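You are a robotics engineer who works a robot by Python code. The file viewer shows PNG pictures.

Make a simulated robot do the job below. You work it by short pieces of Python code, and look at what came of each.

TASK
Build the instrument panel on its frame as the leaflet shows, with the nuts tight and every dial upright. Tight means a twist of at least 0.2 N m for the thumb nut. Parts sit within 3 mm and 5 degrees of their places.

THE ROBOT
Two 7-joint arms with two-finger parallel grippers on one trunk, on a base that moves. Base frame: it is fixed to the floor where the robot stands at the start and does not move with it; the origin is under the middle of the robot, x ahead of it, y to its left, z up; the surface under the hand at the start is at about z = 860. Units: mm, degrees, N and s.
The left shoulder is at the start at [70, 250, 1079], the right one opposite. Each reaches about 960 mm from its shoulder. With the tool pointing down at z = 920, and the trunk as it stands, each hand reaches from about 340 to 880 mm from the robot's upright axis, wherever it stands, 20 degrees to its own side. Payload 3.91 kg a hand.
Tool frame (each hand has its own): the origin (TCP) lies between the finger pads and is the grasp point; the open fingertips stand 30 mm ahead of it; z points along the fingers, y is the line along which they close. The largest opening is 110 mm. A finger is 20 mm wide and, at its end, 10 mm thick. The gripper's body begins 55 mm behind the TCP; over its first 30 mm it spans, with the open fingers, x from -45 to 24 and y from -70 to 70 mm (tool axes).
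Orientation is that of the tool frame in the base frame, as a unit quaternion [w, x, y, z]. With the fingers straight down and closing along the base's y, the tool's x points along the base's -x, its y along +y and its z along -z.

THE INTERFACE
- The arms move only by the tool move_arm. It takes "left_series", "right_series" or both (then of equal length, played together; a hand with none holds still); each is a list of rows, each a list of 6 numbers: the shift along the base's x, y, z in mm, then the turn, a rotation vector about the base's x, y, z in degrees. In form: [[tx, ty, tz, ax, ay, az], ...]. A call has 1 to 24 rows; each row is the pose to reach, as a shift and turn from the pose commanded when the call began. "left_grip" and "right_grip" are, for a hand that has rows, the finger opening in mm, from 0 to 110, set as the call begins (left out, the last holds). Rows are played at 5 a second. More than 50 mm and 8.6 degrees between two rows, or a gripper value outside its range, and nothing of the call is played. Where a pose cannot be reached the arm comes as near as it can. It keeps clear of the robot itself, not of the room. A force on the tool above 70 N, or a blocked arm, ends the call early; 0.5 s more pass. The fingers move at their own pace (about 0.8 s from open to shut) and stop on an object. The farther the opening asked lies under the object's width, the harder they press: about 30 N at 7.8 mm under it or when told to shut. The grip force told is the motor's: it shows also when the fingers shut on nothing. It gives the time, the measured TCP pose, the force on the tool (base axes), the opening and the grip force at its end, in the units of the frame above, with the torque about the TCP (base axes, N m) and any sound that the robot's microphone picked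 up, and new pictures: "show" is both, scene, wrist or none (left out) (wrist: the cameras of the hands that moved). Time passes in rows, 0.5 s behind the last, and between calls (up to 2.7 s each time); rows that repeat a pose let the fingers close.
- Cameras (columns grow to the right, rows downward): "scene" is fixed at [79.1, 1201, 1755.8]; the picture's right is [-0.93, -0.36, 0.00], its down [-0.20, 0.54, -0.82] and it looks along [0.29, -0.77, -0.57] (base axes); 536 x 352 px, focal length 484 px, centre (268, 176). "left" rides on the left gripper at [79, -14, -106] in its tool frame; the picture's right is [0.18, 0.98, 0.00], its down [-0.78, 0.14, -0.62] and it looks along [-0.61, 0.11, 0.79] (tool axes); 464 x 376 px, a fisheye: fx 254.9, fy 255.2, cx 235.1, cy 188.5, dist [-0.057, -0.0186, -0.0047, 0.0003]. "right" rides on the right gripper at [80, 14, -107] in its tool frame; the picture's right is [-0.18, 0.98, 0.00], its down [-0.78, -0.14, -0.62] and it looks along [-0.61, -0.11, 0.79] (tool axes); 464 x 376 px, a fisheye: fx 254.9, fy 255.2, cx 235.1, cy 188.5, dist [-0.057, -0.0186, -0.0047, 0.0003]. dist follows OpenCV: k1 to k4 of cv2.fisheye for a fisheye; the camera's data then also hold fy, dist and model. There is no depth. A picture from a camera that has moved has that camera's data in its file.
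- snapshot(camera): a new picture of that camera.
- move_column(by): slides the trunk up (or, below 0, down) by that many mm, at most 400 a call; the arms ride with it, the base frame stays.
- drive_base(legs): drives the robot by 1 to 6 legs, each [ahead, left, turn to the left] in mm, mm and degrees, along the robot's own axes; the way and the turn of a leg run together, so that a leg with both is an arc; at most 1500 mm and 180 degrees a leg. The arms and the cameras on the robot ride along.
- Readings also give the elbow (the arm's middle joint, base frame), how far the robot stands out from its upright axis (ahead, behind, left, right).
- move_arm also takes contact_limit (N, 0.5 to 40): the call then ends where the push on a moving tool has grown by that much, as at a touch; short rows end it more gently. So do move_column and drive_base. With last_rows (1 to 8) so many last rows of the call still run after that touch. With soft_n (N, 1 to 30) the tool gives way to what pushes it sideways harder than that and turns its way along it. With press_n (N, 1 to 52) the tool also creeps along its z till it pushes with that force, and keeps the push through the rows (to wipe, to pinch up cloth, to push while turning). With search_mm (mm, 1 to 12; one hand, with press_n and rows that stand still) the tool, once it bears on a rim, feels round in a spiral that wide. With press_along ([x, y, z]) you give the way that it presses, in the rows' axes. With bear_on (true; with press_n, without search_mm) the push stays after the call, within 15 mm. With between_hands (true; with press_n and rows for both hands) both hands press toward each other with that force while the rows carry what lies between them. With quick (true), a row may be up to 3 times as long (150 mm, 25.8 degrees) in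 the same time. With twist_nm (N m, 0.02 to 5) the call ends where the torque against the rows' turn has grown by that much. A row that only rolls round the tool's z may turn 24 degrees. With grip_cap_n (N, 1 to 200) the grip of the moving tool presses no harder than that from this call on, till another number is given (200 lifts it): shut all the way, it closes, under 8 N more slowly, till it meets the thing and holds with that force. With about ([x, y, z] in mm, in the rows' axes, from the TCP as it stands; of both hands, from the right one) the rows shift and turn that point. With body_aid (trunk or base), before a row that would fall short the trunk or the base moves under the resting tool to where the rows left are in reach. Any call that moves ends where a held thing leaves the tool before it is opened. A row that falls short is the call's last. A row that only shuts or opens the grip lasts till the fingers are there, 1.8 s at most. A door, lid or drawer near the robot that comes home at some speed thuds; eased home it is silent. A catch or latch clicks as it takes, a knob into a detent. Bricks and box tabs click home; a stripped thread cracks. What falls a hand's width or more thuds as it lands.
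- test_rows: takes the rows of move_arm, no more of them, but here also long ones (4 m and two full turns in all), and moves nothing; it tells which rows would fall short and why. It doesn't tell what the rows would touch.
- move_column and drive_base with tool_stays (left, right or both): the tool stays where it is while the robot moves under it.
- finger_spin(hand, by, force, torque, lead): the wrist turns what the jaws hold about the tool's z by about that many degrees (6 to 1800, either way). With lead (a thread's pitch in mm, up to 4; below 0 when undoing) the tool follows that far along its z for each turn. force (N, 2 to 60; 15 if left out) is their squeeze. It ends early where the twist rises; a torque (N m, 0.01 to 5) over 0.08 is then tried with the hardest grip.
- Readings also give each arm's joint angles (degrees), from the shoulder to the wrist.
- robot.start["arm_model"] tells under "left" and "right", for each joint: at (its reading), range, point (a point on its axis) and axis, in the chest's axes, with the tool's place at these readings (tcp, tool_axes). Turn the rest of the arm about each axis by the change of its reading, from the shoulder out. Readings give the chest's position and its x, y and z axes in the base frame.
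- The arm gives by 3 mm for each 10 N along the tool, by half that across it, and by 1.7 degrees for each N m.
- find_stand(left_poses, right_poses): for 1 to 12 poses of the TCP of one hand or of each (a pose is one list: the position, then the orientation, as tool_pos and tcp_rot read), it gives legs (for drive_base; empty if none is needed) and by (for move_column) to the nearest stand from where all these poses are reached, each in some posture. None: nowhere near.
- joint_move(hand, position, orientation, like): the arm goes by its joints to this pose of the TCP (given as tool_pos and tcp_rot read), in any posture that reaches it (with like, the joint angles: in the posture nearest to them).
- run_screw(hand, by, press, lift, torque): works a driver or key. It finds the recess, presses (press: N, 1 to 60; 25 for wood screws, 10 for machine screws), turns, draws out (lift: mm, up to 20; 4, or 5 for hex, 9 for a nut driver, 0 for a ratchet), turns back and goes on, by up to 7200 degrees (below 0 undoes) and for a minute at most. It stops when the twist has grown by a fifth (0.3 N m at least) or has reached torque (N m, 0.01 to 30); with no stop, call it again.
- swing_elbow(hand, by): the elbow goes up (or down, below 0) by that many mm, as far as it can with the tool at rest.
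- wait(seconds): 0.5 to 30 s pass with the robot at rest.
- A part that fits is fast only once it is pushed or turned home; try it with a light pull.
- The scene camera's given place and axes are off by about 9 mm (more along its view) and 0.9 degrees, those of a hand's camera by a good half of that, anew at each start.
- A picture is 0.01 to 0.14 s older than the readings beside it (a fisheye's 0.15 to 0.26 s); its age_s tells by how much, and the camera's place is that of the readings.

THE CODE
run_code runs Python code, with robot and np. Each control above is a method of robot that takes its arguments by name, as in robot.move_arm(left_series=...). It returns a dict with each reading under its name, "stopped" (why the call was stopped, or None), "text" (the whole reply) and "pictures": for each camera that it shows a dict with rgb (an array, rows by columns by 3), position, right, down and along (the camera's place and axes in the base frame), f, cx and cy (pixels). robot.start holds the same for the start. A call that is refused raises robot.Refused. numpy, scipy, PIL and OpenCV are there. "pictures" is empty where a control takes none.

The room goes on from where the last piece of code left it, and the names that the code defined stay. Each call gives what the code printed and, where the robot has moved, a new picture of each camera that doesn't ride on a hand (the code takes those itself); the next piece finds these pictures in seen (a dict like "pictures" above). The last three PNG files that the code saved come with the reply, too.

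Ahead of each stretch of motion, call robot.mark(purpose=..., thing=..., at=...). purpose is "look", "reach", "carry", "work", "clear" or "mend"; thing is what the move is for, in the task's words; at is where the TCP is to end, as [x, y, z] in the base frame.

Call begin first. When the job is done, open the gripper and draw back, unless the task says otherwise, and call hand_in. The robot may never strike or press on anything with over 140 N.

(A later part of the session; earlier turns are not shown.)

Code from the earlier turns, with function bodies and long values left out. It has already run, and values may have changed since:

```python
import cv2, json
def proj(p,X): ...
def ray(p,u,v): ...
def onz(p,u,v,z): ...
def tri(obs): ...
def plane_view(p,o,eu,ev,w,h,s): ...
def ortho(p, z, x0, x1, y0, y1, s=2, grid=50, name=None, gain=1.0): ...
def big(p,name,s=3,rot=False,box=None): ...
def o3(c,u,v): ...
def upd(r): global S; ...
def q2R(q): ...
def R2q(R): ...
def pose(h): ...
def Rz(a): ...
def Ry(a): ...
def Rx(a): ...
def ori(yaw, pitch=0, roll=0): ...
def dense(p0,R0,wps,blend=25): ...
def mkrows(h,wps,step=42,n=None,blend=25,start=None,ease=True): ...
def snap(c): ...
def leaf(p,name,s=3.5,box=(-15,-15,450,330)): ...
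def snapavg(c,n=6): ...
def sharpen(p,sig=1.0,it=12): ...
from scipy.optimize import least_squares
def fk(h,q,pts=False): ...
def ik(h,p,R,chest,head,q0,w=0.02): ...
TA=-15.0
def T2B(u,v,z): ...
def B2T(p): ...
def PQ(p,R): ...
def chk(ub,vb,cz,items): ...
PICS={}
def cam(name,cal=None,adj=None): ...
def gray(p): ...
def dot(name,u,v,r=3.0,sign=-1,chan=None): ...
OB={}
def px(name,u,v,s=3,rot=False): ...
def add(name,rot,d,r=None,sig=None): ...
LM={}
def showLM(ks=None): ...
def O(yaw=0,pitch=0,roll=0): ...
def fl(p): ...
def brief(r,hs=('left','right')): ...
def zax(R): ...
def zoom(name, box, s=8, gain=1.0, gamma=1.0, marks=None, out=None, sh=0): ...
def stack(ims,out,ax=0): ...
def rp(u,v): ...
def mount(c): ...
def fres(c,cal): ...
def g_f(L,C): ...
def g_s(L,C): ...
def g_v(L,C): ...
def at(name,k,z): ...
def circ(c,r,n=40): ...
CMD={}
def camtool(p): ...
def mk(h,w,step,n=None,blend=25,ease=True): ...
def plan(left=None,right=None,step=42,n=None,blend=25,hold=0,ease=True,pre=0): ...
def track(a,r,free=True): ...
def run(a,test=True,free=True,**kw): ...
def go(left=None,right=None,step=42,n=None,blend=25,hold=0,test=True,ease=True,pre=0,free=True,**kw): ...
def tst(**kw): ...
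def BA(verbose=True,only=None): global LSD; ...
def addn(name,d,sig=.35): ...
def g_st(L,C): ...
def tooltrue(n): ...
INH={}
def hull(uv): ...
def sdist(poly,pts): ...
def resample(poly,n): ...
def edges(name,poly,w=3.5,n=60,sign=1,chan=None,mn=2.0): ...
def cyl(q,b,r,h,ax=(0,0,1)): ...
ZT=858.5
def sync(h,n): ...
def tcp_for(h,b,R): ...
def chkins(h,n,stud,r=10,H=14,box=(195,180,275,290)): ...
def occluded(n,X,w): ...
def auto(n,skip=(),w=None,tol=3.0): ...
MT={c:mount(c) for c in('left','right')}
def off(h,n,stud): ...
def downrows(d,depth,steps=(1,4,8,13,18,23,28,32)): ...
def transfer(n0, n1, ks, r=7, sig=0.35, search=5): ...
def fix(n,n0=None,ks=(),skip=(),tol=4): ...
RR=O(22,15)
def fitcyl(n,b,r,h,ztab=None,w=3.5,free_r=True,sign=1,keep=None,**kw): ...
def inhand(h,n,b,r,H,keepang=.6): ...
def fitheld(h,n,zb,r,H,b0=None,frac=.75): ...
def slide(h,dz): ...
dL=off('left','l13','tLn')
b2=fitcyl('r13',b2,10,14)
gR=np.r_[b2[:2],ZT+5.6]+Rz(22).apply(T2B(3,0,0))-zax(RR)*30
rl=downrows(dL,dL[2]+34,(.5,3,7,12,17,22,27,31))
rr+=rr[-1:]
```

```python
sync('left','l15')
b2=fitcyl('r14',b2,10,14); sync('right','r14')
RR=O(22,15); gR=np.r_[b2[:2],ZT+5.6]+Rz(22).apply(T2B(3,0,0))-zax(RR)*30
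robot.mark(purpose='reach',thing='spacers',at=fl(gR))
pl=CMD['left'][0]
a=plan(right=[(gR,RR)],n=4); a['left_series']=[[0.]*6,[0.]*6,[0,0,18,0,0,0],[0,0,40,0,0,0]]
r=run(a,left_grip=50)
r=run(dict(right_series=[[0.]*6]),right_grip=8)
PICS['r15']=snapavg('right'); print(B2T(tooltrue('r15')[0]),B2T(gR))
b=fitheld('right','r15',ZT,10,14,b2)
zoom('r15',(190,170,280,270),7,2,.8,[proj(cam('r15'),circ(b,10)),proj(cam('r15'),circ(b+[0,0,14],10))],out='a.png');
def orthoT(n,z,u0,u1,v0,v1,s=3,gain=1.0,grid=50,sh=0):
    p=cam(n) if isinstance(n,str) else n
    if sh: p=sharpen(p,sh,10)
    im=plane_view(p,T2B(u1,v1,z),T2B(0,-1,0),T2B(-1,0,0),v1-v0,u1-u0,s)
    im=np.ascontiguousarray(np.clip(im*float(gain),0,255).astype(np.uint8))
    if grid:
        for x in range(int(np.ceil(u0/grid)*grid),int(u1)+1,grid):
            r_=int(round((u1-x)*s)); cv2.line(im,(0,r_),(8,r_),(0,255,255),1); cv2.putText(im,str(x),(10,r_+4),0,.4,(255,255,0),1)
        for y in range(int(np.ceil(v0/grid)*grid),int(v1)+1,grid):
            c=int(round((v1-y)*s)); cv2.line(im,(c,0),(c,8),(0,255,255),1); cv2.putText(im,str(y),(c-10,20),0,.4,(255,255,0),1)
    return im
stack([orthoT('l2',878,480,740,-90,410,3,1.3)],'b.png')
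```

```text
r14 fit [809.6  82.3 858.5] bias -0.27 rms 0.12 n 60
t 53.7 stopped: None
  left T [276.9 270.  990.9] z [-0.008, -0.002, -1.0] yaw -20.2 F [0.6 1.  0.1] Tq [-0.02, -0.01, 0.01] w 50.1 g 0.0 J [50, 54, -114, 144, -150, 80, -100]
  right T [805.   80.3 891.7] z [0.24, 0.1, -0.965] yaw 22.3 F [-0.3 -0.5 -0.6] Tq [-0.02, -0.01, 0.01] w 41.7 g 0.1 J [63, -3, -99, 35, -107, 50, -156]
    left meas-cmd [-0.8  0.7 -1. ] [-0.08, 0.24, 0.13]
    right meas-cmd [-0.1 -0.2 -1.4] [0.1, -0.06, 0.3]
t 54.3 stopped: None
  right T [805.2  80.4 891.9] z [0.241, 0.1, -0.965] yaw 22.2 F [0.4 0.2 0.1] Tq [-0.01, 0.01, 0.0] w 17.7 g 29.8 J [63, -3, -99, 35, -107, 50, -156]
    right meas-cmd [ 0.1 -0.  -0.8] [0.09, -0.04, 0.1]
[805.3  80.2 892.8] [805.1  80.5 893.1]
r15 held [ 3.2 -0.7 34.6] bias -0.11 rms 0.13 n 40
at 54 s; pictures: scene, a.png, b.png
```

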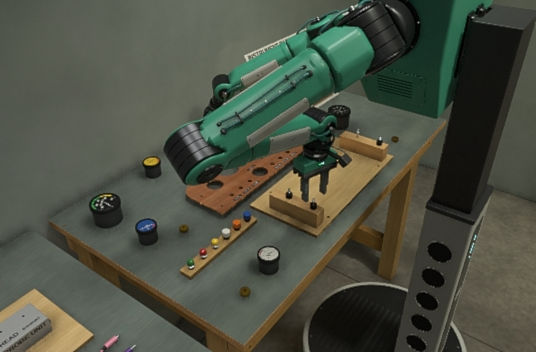

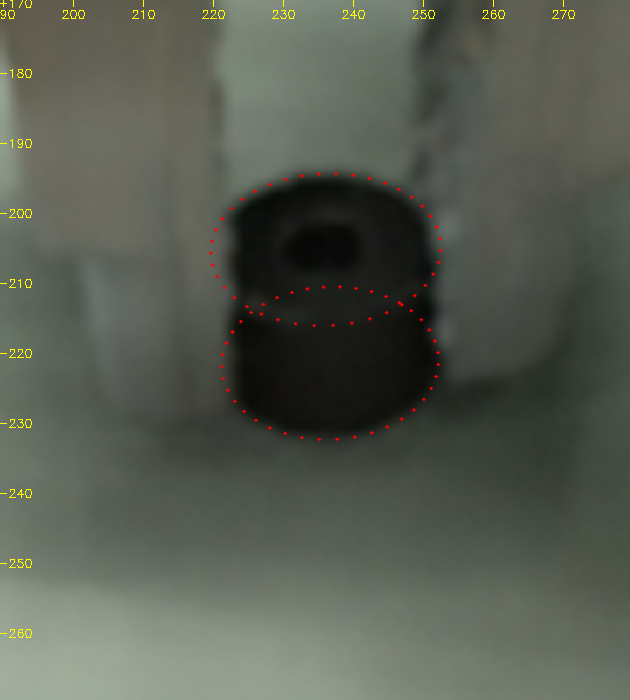

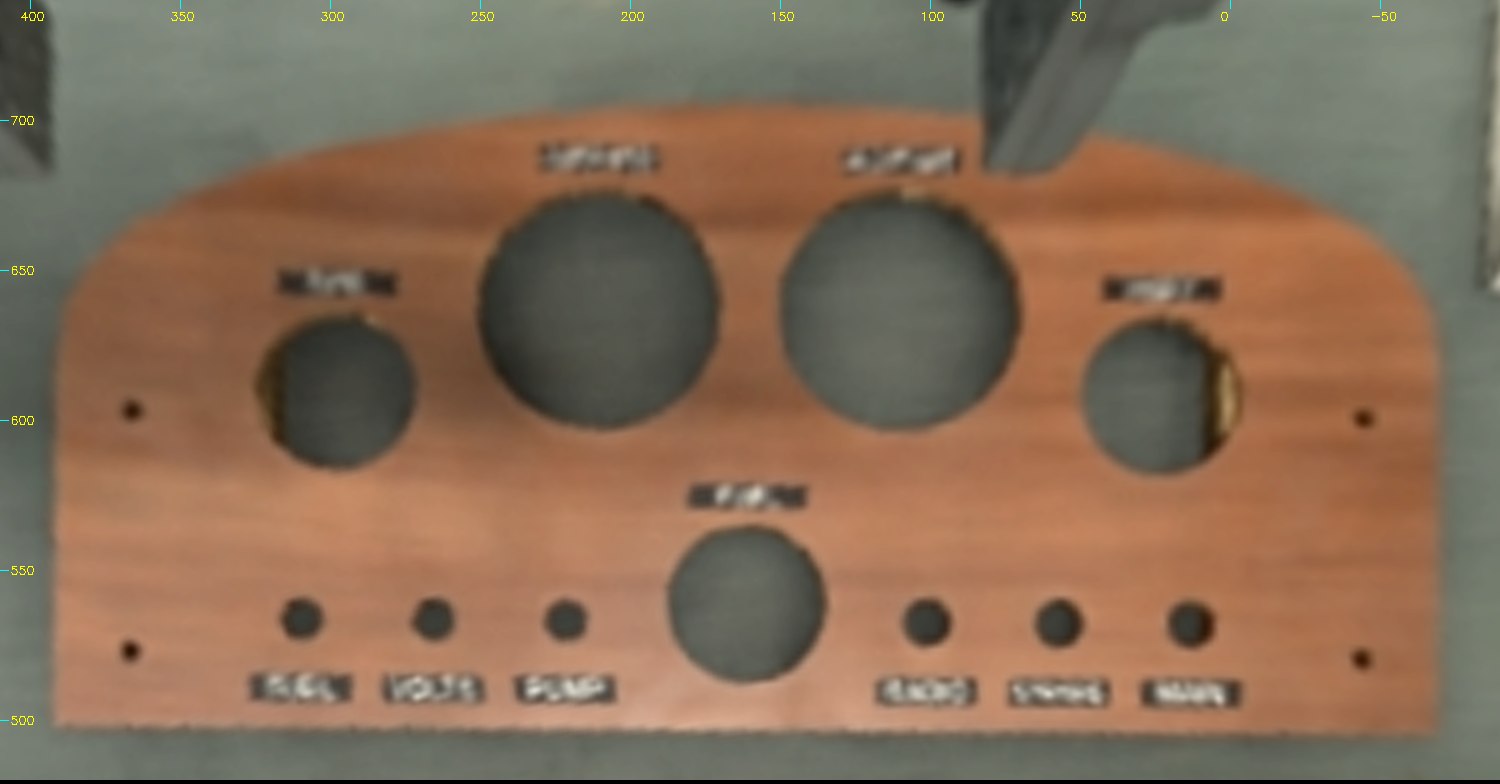

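```python
slide('right',-.4)
RRs=O(40,15)
eR=T2B(0,0,0)+LM['tRf']+[0,0,5]-RRs.apply(INH['right'][0])
pr=CMD['right'][0]
wr=[(pr+T2B(-20,-8,55),RR),(T2B(560,-60,1000),O(32,15)),(eR+T2B(25,8,6),RRs),(eR,RRs)]
RL=O(-0.4,0)
wl=[(T2B(330,275,1003),O(-18)),(T2B(520,240,1010),O(-8)),(T2B(636,160.2,975),RL)]
tst(right=wr+[(eR-[0,0,40],RRs)])
robot.mark(purpose='carry',thing='spacers',at=fl(eR-[0,0,37]))
r=go(left=wl,right=wr,blend=30,hold=1)
PICS['l16']=snapavg('left'); PICS['r16']=snapavg('right')
auto('l16',tol=4); auto('r16',tol=4)
big(PICS['l16'],'b.png',3,rot=True); big(PICS['r16'],'c.png',3,rot=True); stack([chkins('right','r16','tRf')],'a.png')
```

```text
15 every row is in reach
t 58.5 stopped: None
  left T [636.4 159.9 976.3] z [0.002, 0.0, -1.0] yaw -0.3 F [ 0.6 -0.7  0.5] Tq [-0.05, 0.03, -0.03] w 50.1 g 0.0 J [65, 28, -95, 90, -113, 74, -114]
  right T [ 349.6 -144.9  991.1] z [0.199, 0.171, -0.965] yaw 40.0 F [-0.4 -0.  -0.5] Tq [-0.02, 0.0, 0.0] w 17.7 g 29.9 J [59, 59, -120, 140, -160, 64, -119]
    left meas-cmd [ 0.4 -0.3  1.3] [0.01, -0.11, 0.11]
    right meas-cmd [0.  0.2 0.3] [0.27, -0.06, -0.05]
l16 ['hLf', 'hLn', 'hRf', 'a1', 'a2', 'a3']
r16 ['bLn', 'bRn']
right bottom-stud [-0.7 -0.8  5.1]
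at 59 s; pictures: scene, b.png, c.png, a.png
```

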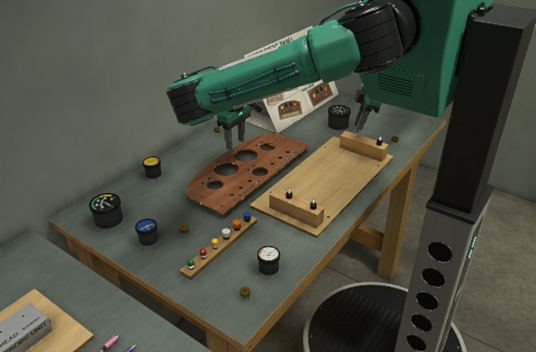

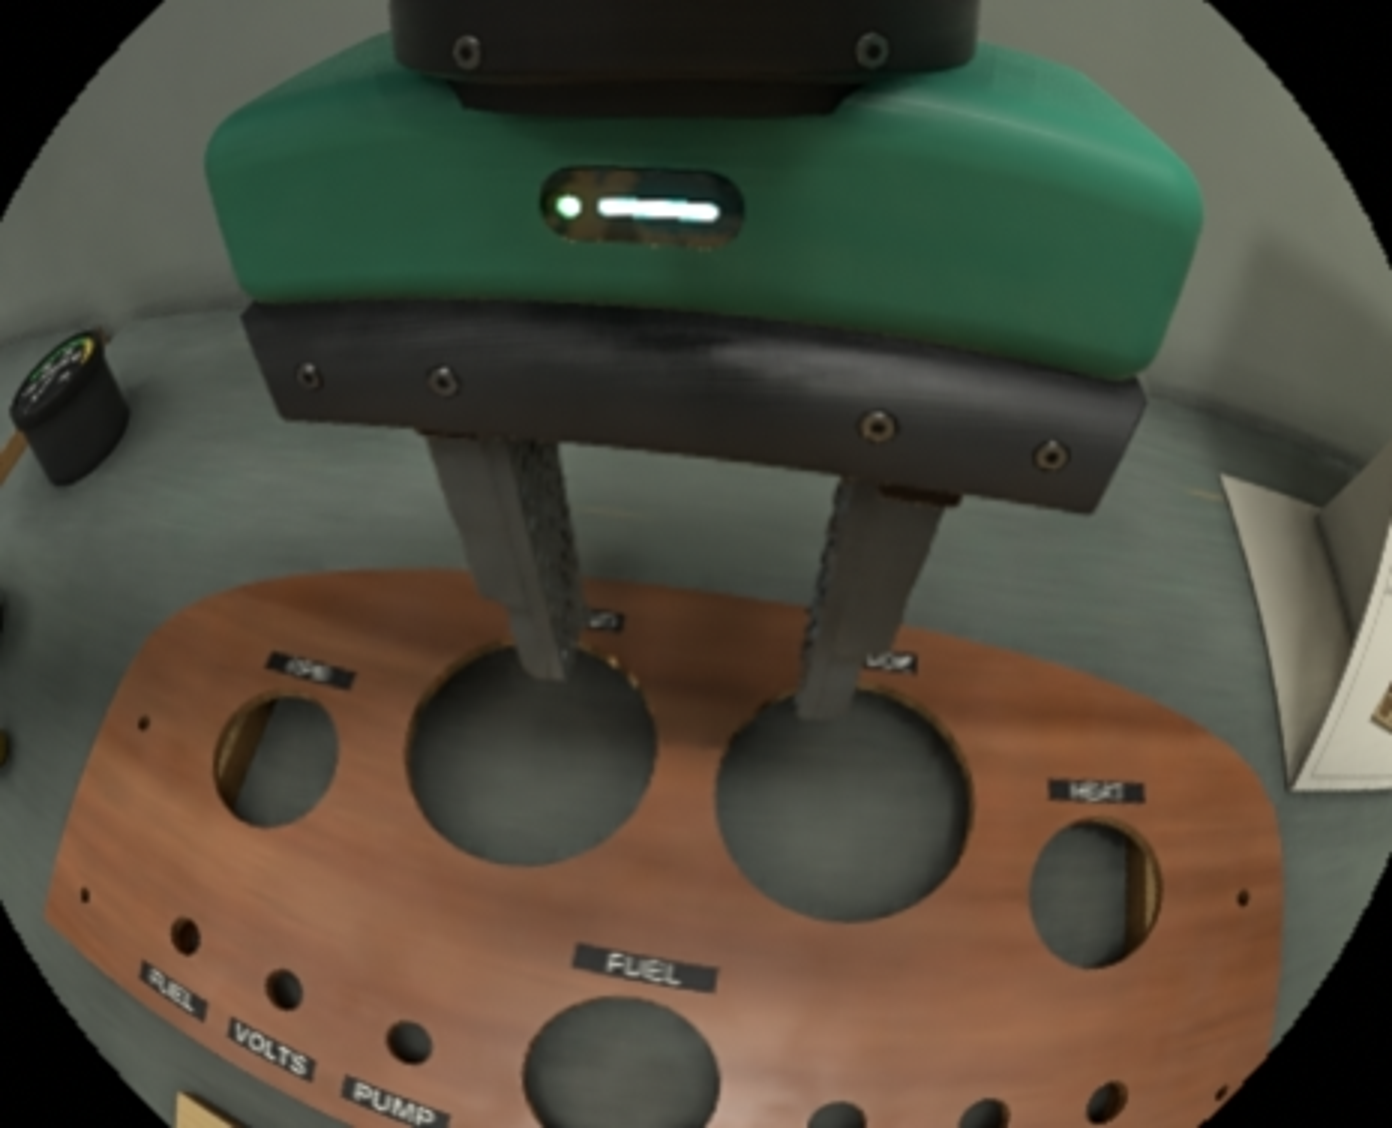

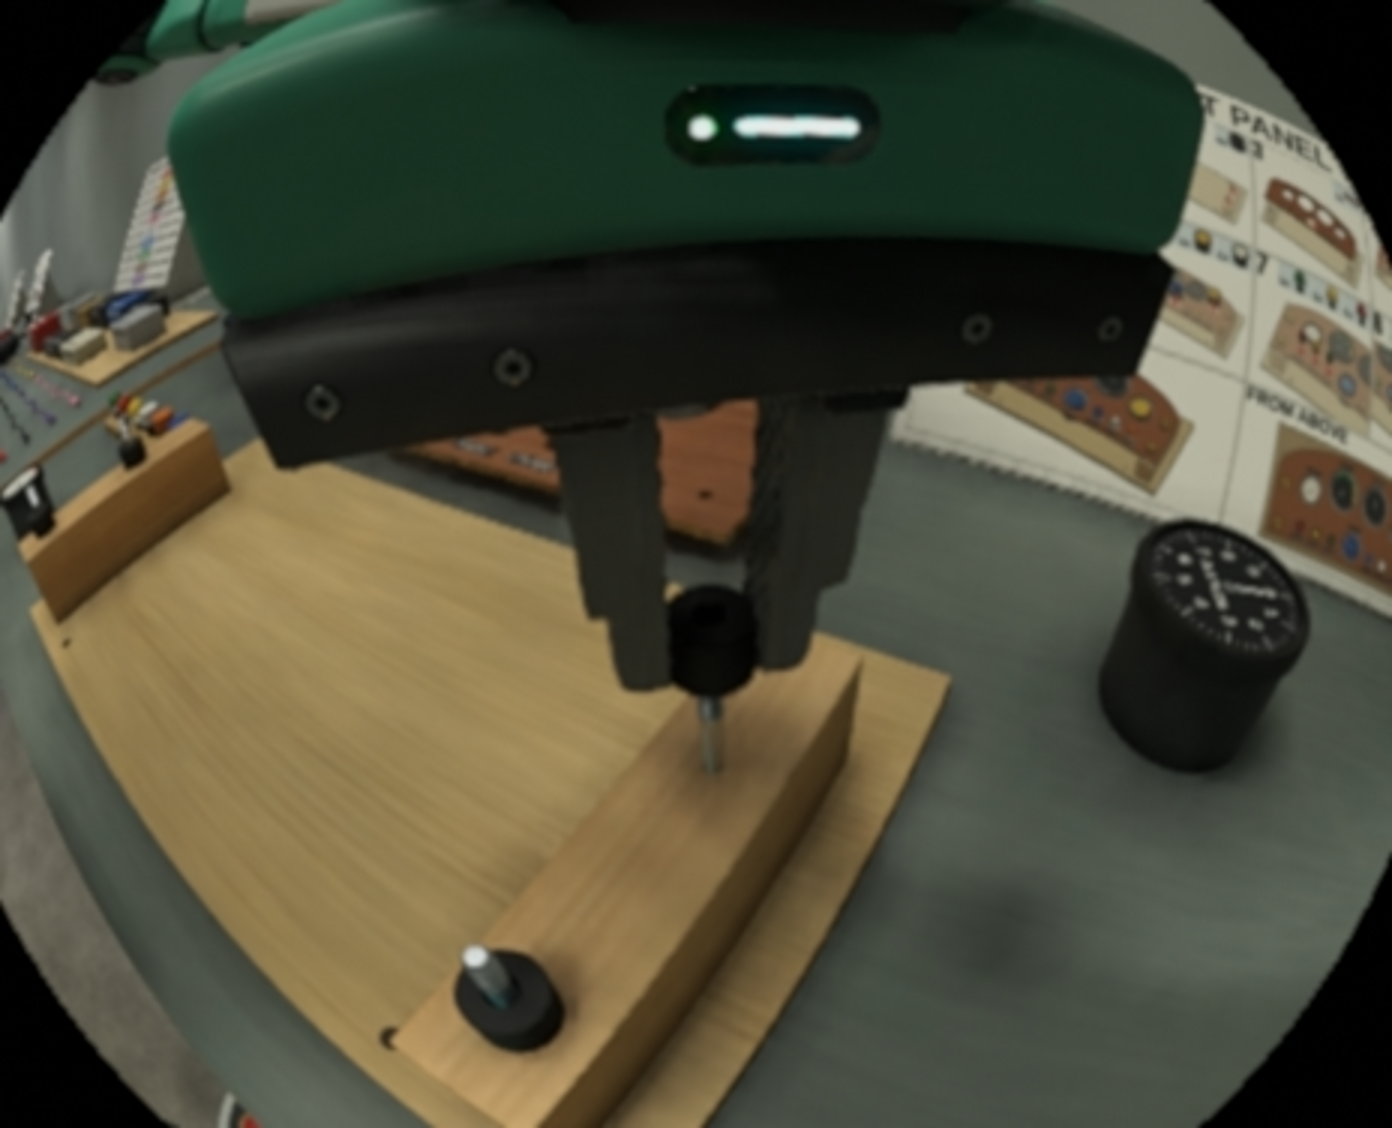

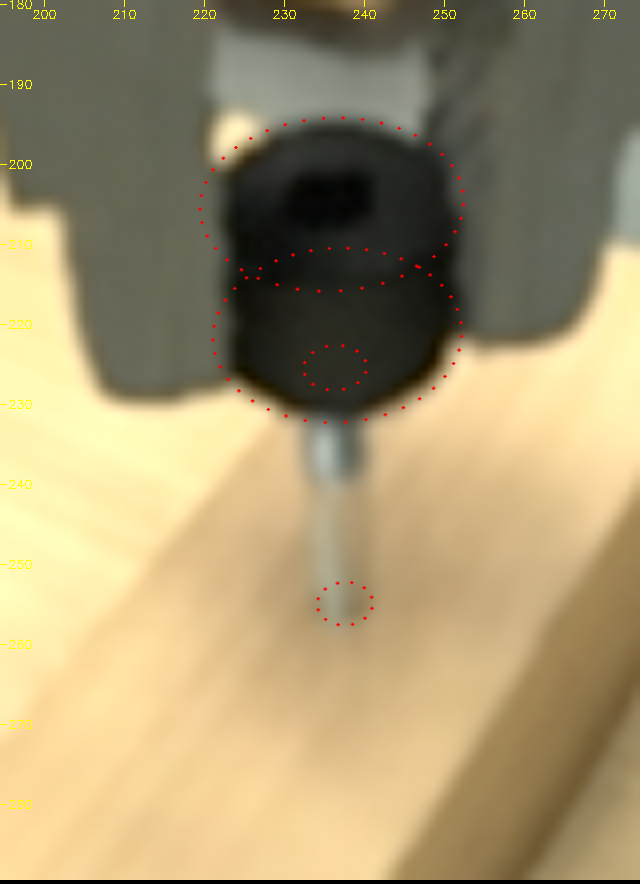

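```python
OB.pop(('r16','bRn'),None)
uv=dot('r16',*px('r16',475,956,3,True),4,sign=1); OB[('r16','tRn')]=(*uv,.4); print(rp(*uv))
add('r16',True,dict(cTR=(952,679),cBL=(30,610),lfBL=(890,438))); add('r16',True,dict(hRn=(706,494)),3.2,.3)
addn('r16',dict(fRf=(237.3,255.3)),.5)
add('l16',True,dict(lfBL=(1291,791),lfB2=(1220,474),pBL=(44,917),cTL=(177,1090))); add('l16',True,dict(hRn=(1221,1093)),3,.4); add('l16',True,dict(a6=(1106,1102)),8.5,.4)
BA(only=['l16','r16']); showLM([p+k for p in 'th' for k in('Lf','Ln','Rf','Rn')])
dR=off('right','r16','tRf'); print(B2T(dR))
stack([chkins('right','r16','tRf'),zoom('r16',(140,305,200,360),8,1.3,1,[proj(cam('r16'),circ(LM['tRn'],2,12))])],'a.png',1)
```

```text
(np.float64(157.90807525708664), np.float64(318.4182699550781))
left [-0.13, 0.34, -11.93, -0.56, 0.0, 0.31] sd [0.1, 0.21, 0.41, 0.05, 0.04, 0.03]
right [2.61, -4.59, -3.27, -0.14, 0.65, -0.18] sd [0.11, 0.24, 0.4, 0.07, 0.05, 0.04]
scene [2.37, 4.87, 7.82, 0.17, -0.23, 0.51] sd [2.48, 2.71, 2.37, 0.1, 0.09, 0.08]
l16 12 rms 0.41 worst cTL 0.93 [0.06, -1.21, 0.61, -0.03, 0.01, 0.05]
r16 7 rms 0.29 worst cBL 0.48 [0.18, -0.24, 0.13, 0.03, -0.01, 0.03]
tLf [357.6 268.  952.1] [0.3 0.3 0.4]
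tLn [277.9 268.7 952.1] [0.3 0.3 0.4]
tRf [ 354.  -141.9  952.1] [0.4 0.3 0.4]
tRn [ 274.3 -141.2  952.1] [0.3 0.3 0.4]
hLf [602.9 365.6 879.1] [0.4 0.3 0.4]
hLn [523.2 366.2 879.1] [0.4 0.3 0.4]
hRf [599.7 -44.4 879.1] [0.4 0.3 0.4]
hRn [520.  -43.7 879. ] [0.4 0.3 0.4]
[-0.3 -1.1  5.1]
right bottom-stud [-0.3 -1.1  5.1]
at 59 s; pictures: a.png
```

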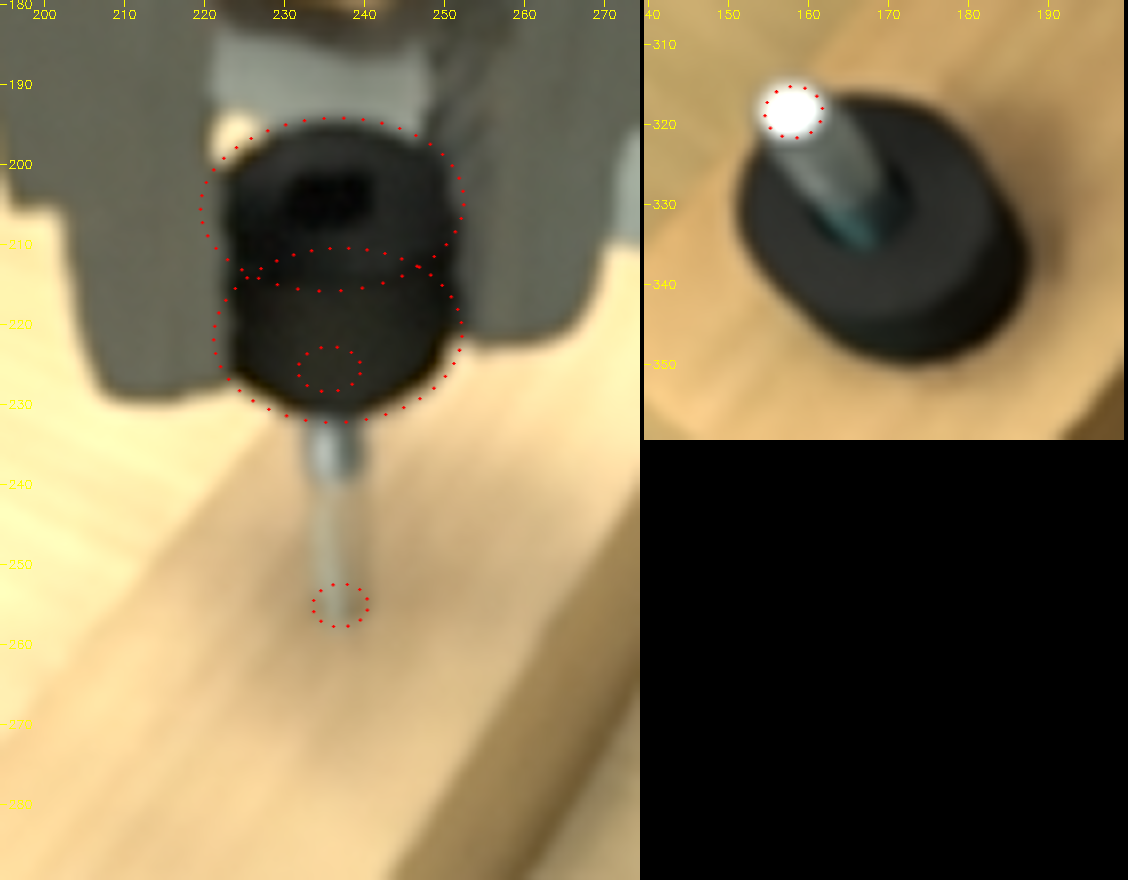

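```python
sync('right','r16'); sync('left','l16')
rr=downrows(dR,dR[2]+35,(.5,3,6,9,13,18,23,28,32,35))
r=run(dict(right_series=[fl(x) for x in rr]),contact_limit=9)
PICS['r17']=snapavg('right'); fix('r17','r16',['cTR','cBL','lfBL','tRn'],skip=['bRn']); BA(False)
stack([chkins('right','r17','tRf',box=(195,160,275,260))],'a.png',1)
```

```text
t 61.5 stopped: stopped in row 11 (right hand): the force on the tool changed by as much as was asked; the commanded pose now lies on the row's line, as far along as the tool got
  right T [ 350.2 -143.7  952.6] z [0.199, 0.171, -0.965] yaw 40.1 F [ 0.3  0.3 -0.5] Tq [0.01, 0.0, 0.01] w 17.7 g 30.3 J [57, 56, -121, 135, -164, 61, -117]
  !! ["stopped in row 11 (right hand): the force on the tool changed by as much as was asked; the commanded pose now lies on the row's line, as far along as the tool got"]
    right meas-cmd [0.9 1.3 1.6] [0.0, 0.03, 0.08]
r17 ['bLn']
r17 transferred ['cTR', 'tRn']
right bottom-stud [  1.    0.7 -32.1]
at 62 s; pictures: scene, a.png
```

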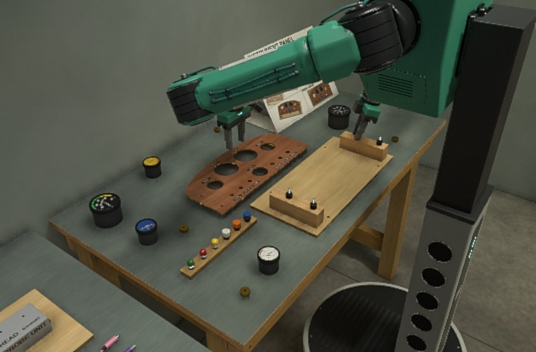

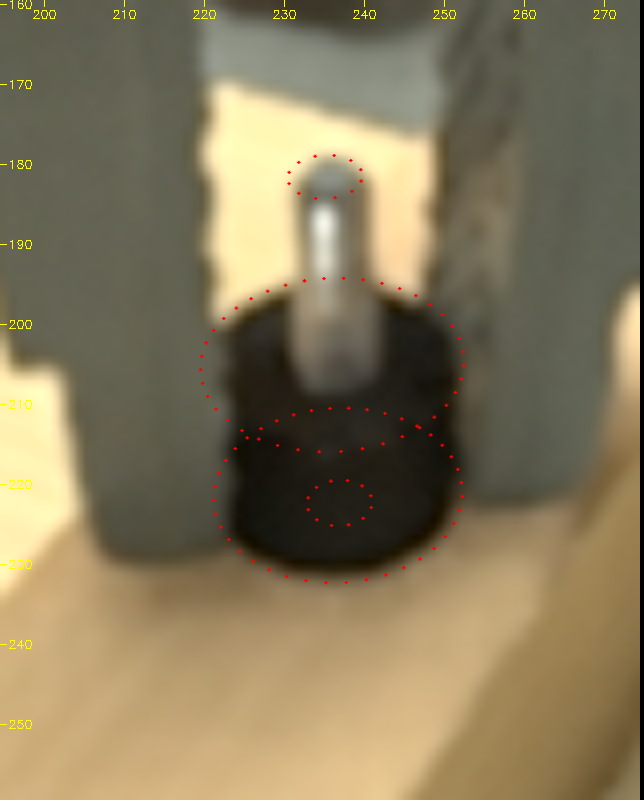

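```python
K4=('Lf','Ln','Rf','Rn')
def frame(p):
    o=np.mean([LM[p+k] for k in K4],0); d=LM[p+'Lf']+LM[p+'Ln']-LM[p+'Rf']-LM[p+'Rn']
    return o,np.degrees(np.arctan2(-d[0],d[1]))
PO,PA=frame('h'); FO_,FA=frame('t'); print(B2T(PO),PA-TA,B2T(FO_),FA-TA)
def toP(X): return Rz(-PA).apply(np.asarray(X)-PO)
def fitcirc(n,c,r,sign=1,chan=(1,0,-1),w=3,q=None,fixr=False,keep=None):
    q=q or cam(n); c=np.array(c,float)
    for it in range(2):
        E=edges(n,hull(proj(q,circ(c,r,90))),w=w,n=100,sign=sign,chan=chan)
        if keep: E=E[keep(E)]
        X=np.array([onz(q,*e,c[2]) for e in E])
        s=least_squares(lambda x: np.r_[np.hypot(*(X[:,:2]-x[:2]).T)-x[2],(x[2]-r)*(30 if fixr else 0)],np.r_[c[:2],r],loss='cauchy',f_scale=.3); c[:2]=s.x[:2]; r=s.x[2]; w=2
    return c,r,np.median(np.abs(s.fun)),len(E)
for n in('l16','l2','l0'):
    for k,(u,v,r_) in dict(A=(636.5,210.3,40),B=(636,110,40),W=(609,298,26),Y=(607.5,23,26),C=(538.5,161,26)).items():
        c,rr_,e,N=fitcirc(n,T2B(u,v,PO[2]),r_); print(n,k,np.round(toP(c),2).tolist(),'r %.2f e %.2f n %d'%(rr_,e,N))
print({k:np.round(toP(LM[k]),2).tolist() for k in LM if k[0] in 'ah'})
```

```text
[561.4 161.  879.1] -0.4572213644698486 [315.9  63.5 952.2] -0.5117288301706218
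l16 A [73.86, 49.13, 0.0] r 39.40 e 0.23 n 93
l16 B [74.03, -49.99, 0.0] r 39.68 e 0.28 n 93
l16 W [47.27, 136.7, 0.0] r 26.47 e 0.10 n 94
l16 Y [47.15, -137.11, 0.0] r 26.48 e 0.21 n 98
l16 C [-22.48, -0.37, 0.0] r 26.14 e 0.08 n 65
l2 A [74.13, 49.9, 0.0] r 39.87 e 0.19 n 100
l2 B [74.28, -49.6, 0.0] r 39.86 e 0.25 n 100
l2 W [45.84, 136.13, 0.0] r 25.37 e 0.35 n 100
l2 Y [46.49, -136.1, 0.0] r 25.56 e 0.19 n 89
l2 C [-23.26, 0.32, 0.0] r 26.15 e 0.03 n 100
l0 A [73.71, 50.86, 0.0] r 38.83 e 0.25 n 76
l0 B [73.06, -50.8, 0.0] r 38.32 e 0.38 n 69
l0 W [46.59, 135.32, 0.0] r 24.66 e 0.44 n 100
l0 Y [46.18, -136.0, 0.0] r 25.04 e 0.43 n 100
l0 C [-23.39, 0.29, 0.0] r 25.71 e 0.19 n 100
{'hLf': [39.84, 204.98, 0.01], 'hLn': [-39.84, 204.98, 0.04], 'hRf': [39.85, -204.99, 0.02], 'hRn': [-39.85, -204.97, -0.07], 'a1': [-29.11, 148.03, -0.21], 'a2': [-28.9, 104.04, -0.16], 'a3': [-29.19, 60.1, 0.02], 'a4': [-28.86, -60.11, -0.12], 'a5': [-29.1, -103.99, -0.0], 'a6': [-29.1, -147.93, -0.06]}
at 62 s; pictures: none, as the robot has not moved
```

```python
def fromP(x,y,z=0): return PO+Rz(PA).apply([x,y,z])
RL=ori(PA); gL=fromP(74,0); gL[2]=896
sync('right','r17'); pr=CMD['right'][0]
robot.mark(purpose='clear',thing='spacers',at=fl(T2B(320,-292,990)))
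r=run(dict(right_series=[[0.]*6]),right_grip=46)
robot.mark(purpose='reach',thing='panel',at=fl(gL))
r=go(left=[(gL,RL)],right=[(pr+T2B(-4,-6,45),CMD['right'][1]),(T2B(335,-220,1002),O(28,7)),(T2B(320,-292,990),O(15))],step=36,blend=20,left_grip=44)
PICS['l18']=snapavg('left'); PICS['r18']=snapavg('right'); auto('l18',tol=4); auto('r18',tol=4)
big(PICS['l18'],'b.png',3,rot=True); big(PICS['r18'],'c.png',3,rot=True)
```

```text
t 62.1 stopped: None
  right T [ 348.9 -144.2  955.1] z [0.198, 0.17, -0.965] yaw 40.0 F [-0.6 -0.4 -0.9] Tq [-0.01, -0.05, 0.03] w 45.7 g 0.0 J [57, 56, -121, 135, -164, 61, -117]
    right meas-cmd [-1.4  0.   1.2] [0.04, -0.01, 0.01]
t 64.0 stopped: None
  left T [635.4 161.2 895.9] z [0.0, 0.0, -1.0] yaw -0.3 F [0.3 0.7 0.2] Tq [0.01, -0.02, 0.03] w 43.6 g 0.1 J [60, 24, -97, 81, -116, 67, -117]
  right T [ 321.4 -291.4  989.4] z [0.002, 0.001, -1.0] yaw 15.1 F [-0.3 -0.6  0.6] Tq [-0.02, 0.0, -0.02] w 45.7 g 0.0 J [63, 81, -120, 138, -141, 59, -123]
    left meas-cmd [ 0.   0.8 -0.1] [-0.0, 0.0, 0.17]
    right meas-cmd [ 1.4  0.6 -0.6] [0.03, -0.11, 0.11]
l18 ['hLf', 'a2', 'a3']
r18 ['bRn', 'a2', 'a3', 'a4', 'n4t']
at 64 s; pictures: scene, b.png, c.png
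```

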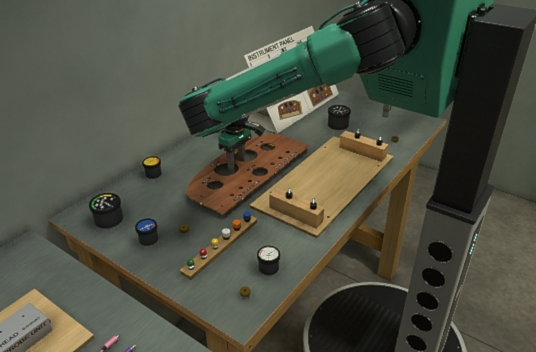

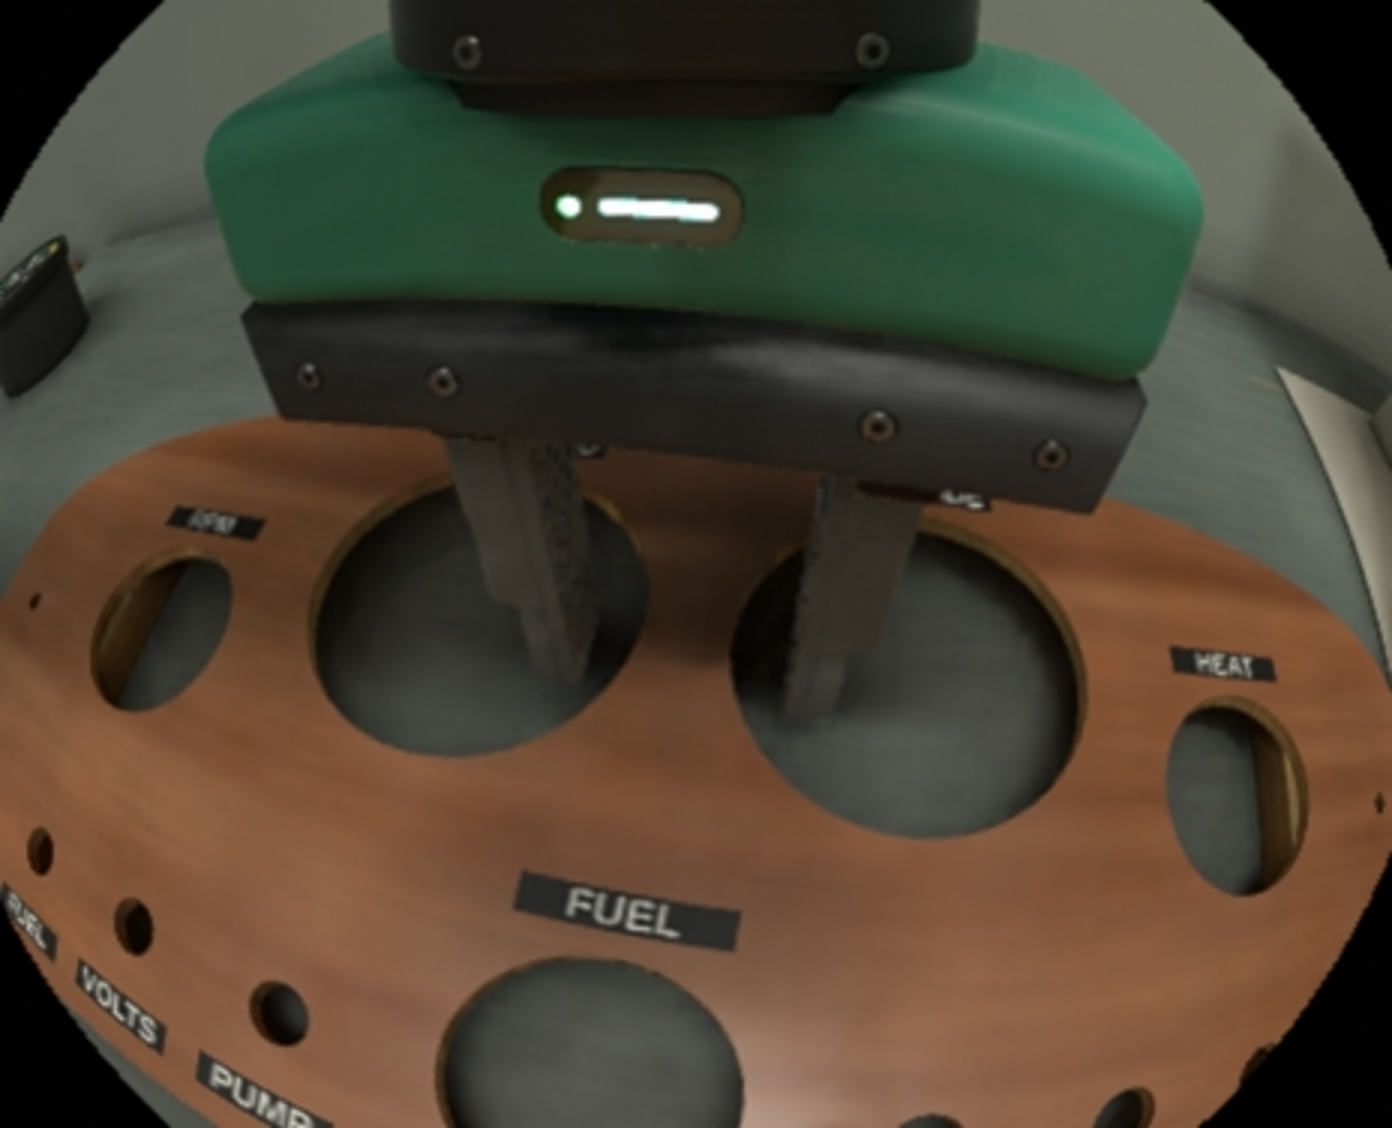

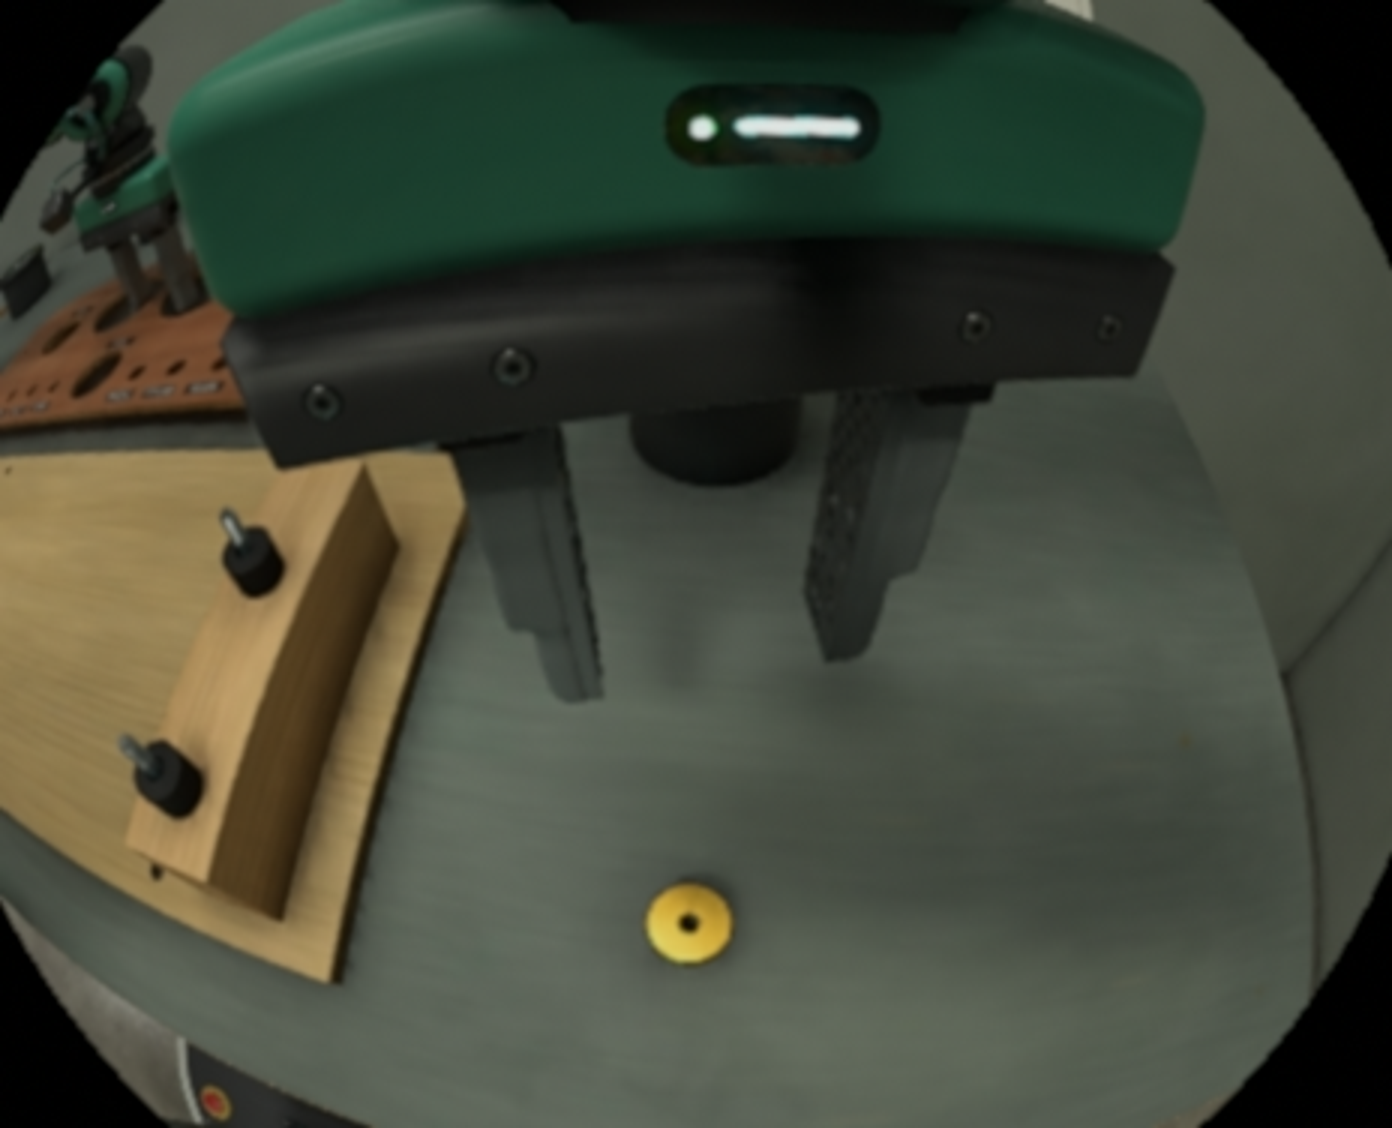

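```python
add('l18',True,dict(hRf=(1380,802)),3.5,.3); add('l18',True,dict(lfB2=(1277,367))); add('l18',True,dict(a1=(40,851)),8,.5)
OB.pop(('r18','bRn'),None); add('r18',True,dict(cBR=(333,983),tRf=(227,514),tRn=(126,740)),sig=.5); add('r18',True,dict(bLf=(8,470)),2.6,.4)
BA(only=['l18','r18']); PO,PA=frame('h'); FO_,FA=frame('t')
sync('left','l18'); sync('right','r18'); print(toP(CMD['left'][0]))
r=run(dict(left_series=[[0.]*6]*2),left_grip=0)
robot.mark(purpose='carry',thing='panel',at=fl(FO_+Rz(FA).apply([74,0,5])))
pl=CMD['left'][0]
r=go(left=[(pl+T2B(0,0,30),CMD['left'][1]),(pl+T2B(-25,-10,95),CMD['left'][1])],step=25)
PICS['l19']=snapavg('left'); PICS['s19']=snapavg('scene')
big(PICS['l19'],'b.png',3,rot=True); zoom('s19',(170,90,400,240),6,out='a.png');
```

```text
left [-0.14, 0.34, -12.04, -0.56, 0.0, 0.32] sd [0.1, 0.21, 0.4, 0.05, 0.04, 0.03]
right [2.62, -4.63, -3.38, -0.16, 0.64, -0.18] sd [0.1, 0.23, 0.39, 0.07, 0.04, 0.04]
scene [2.37, 4.99, 7.32, 0.17, -0.23, 0.51] sd [2.48, 2.7, 2.35, 0.1, 0.09, 0.08]
l18 6 rms 0.19 worst a2 0.28 [-0.67, 0.03, 0.41, -0.02, 0.02, -0.02]
r18 8 rms 0.35 worst tRf 0.57 [-0.11, 1.1, 0.53, -0.0, 0.01, 0.0]
[73.8 -0.1 18. ]
t 64.9 stopped: None
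  left T [635.7 160.7 896.3] z [-0.0, 0.002, -1.0] yaw -0.4 F [ 0.7  0.3 -0.1] Tq [0.11, -0.03, -0.06] w 19.5 g 29.2 J [60, 24, -97, 81, -116, 68, -117]
    left meas-cmd [ 0.3  0.4 -0.7] [0.04, 0.0, -0.13]
t 66.4 stopped: None
  left T [611.6 150.9 990.7] z [0.002, 0.002, -1.0] yaw -0.3 F [-0.3  0.6 -1.8] Tq [-0.02, -0.11, -0.01] w 19.6 g 29.5 J [66, 28, -95, 96, -114, 76, -109]
    left meas-cmd [ 1.1  0.5 -1.1] [0.05, -0.11, 0.02]
at 66 s; pictures: scene, b.png, a.png
```

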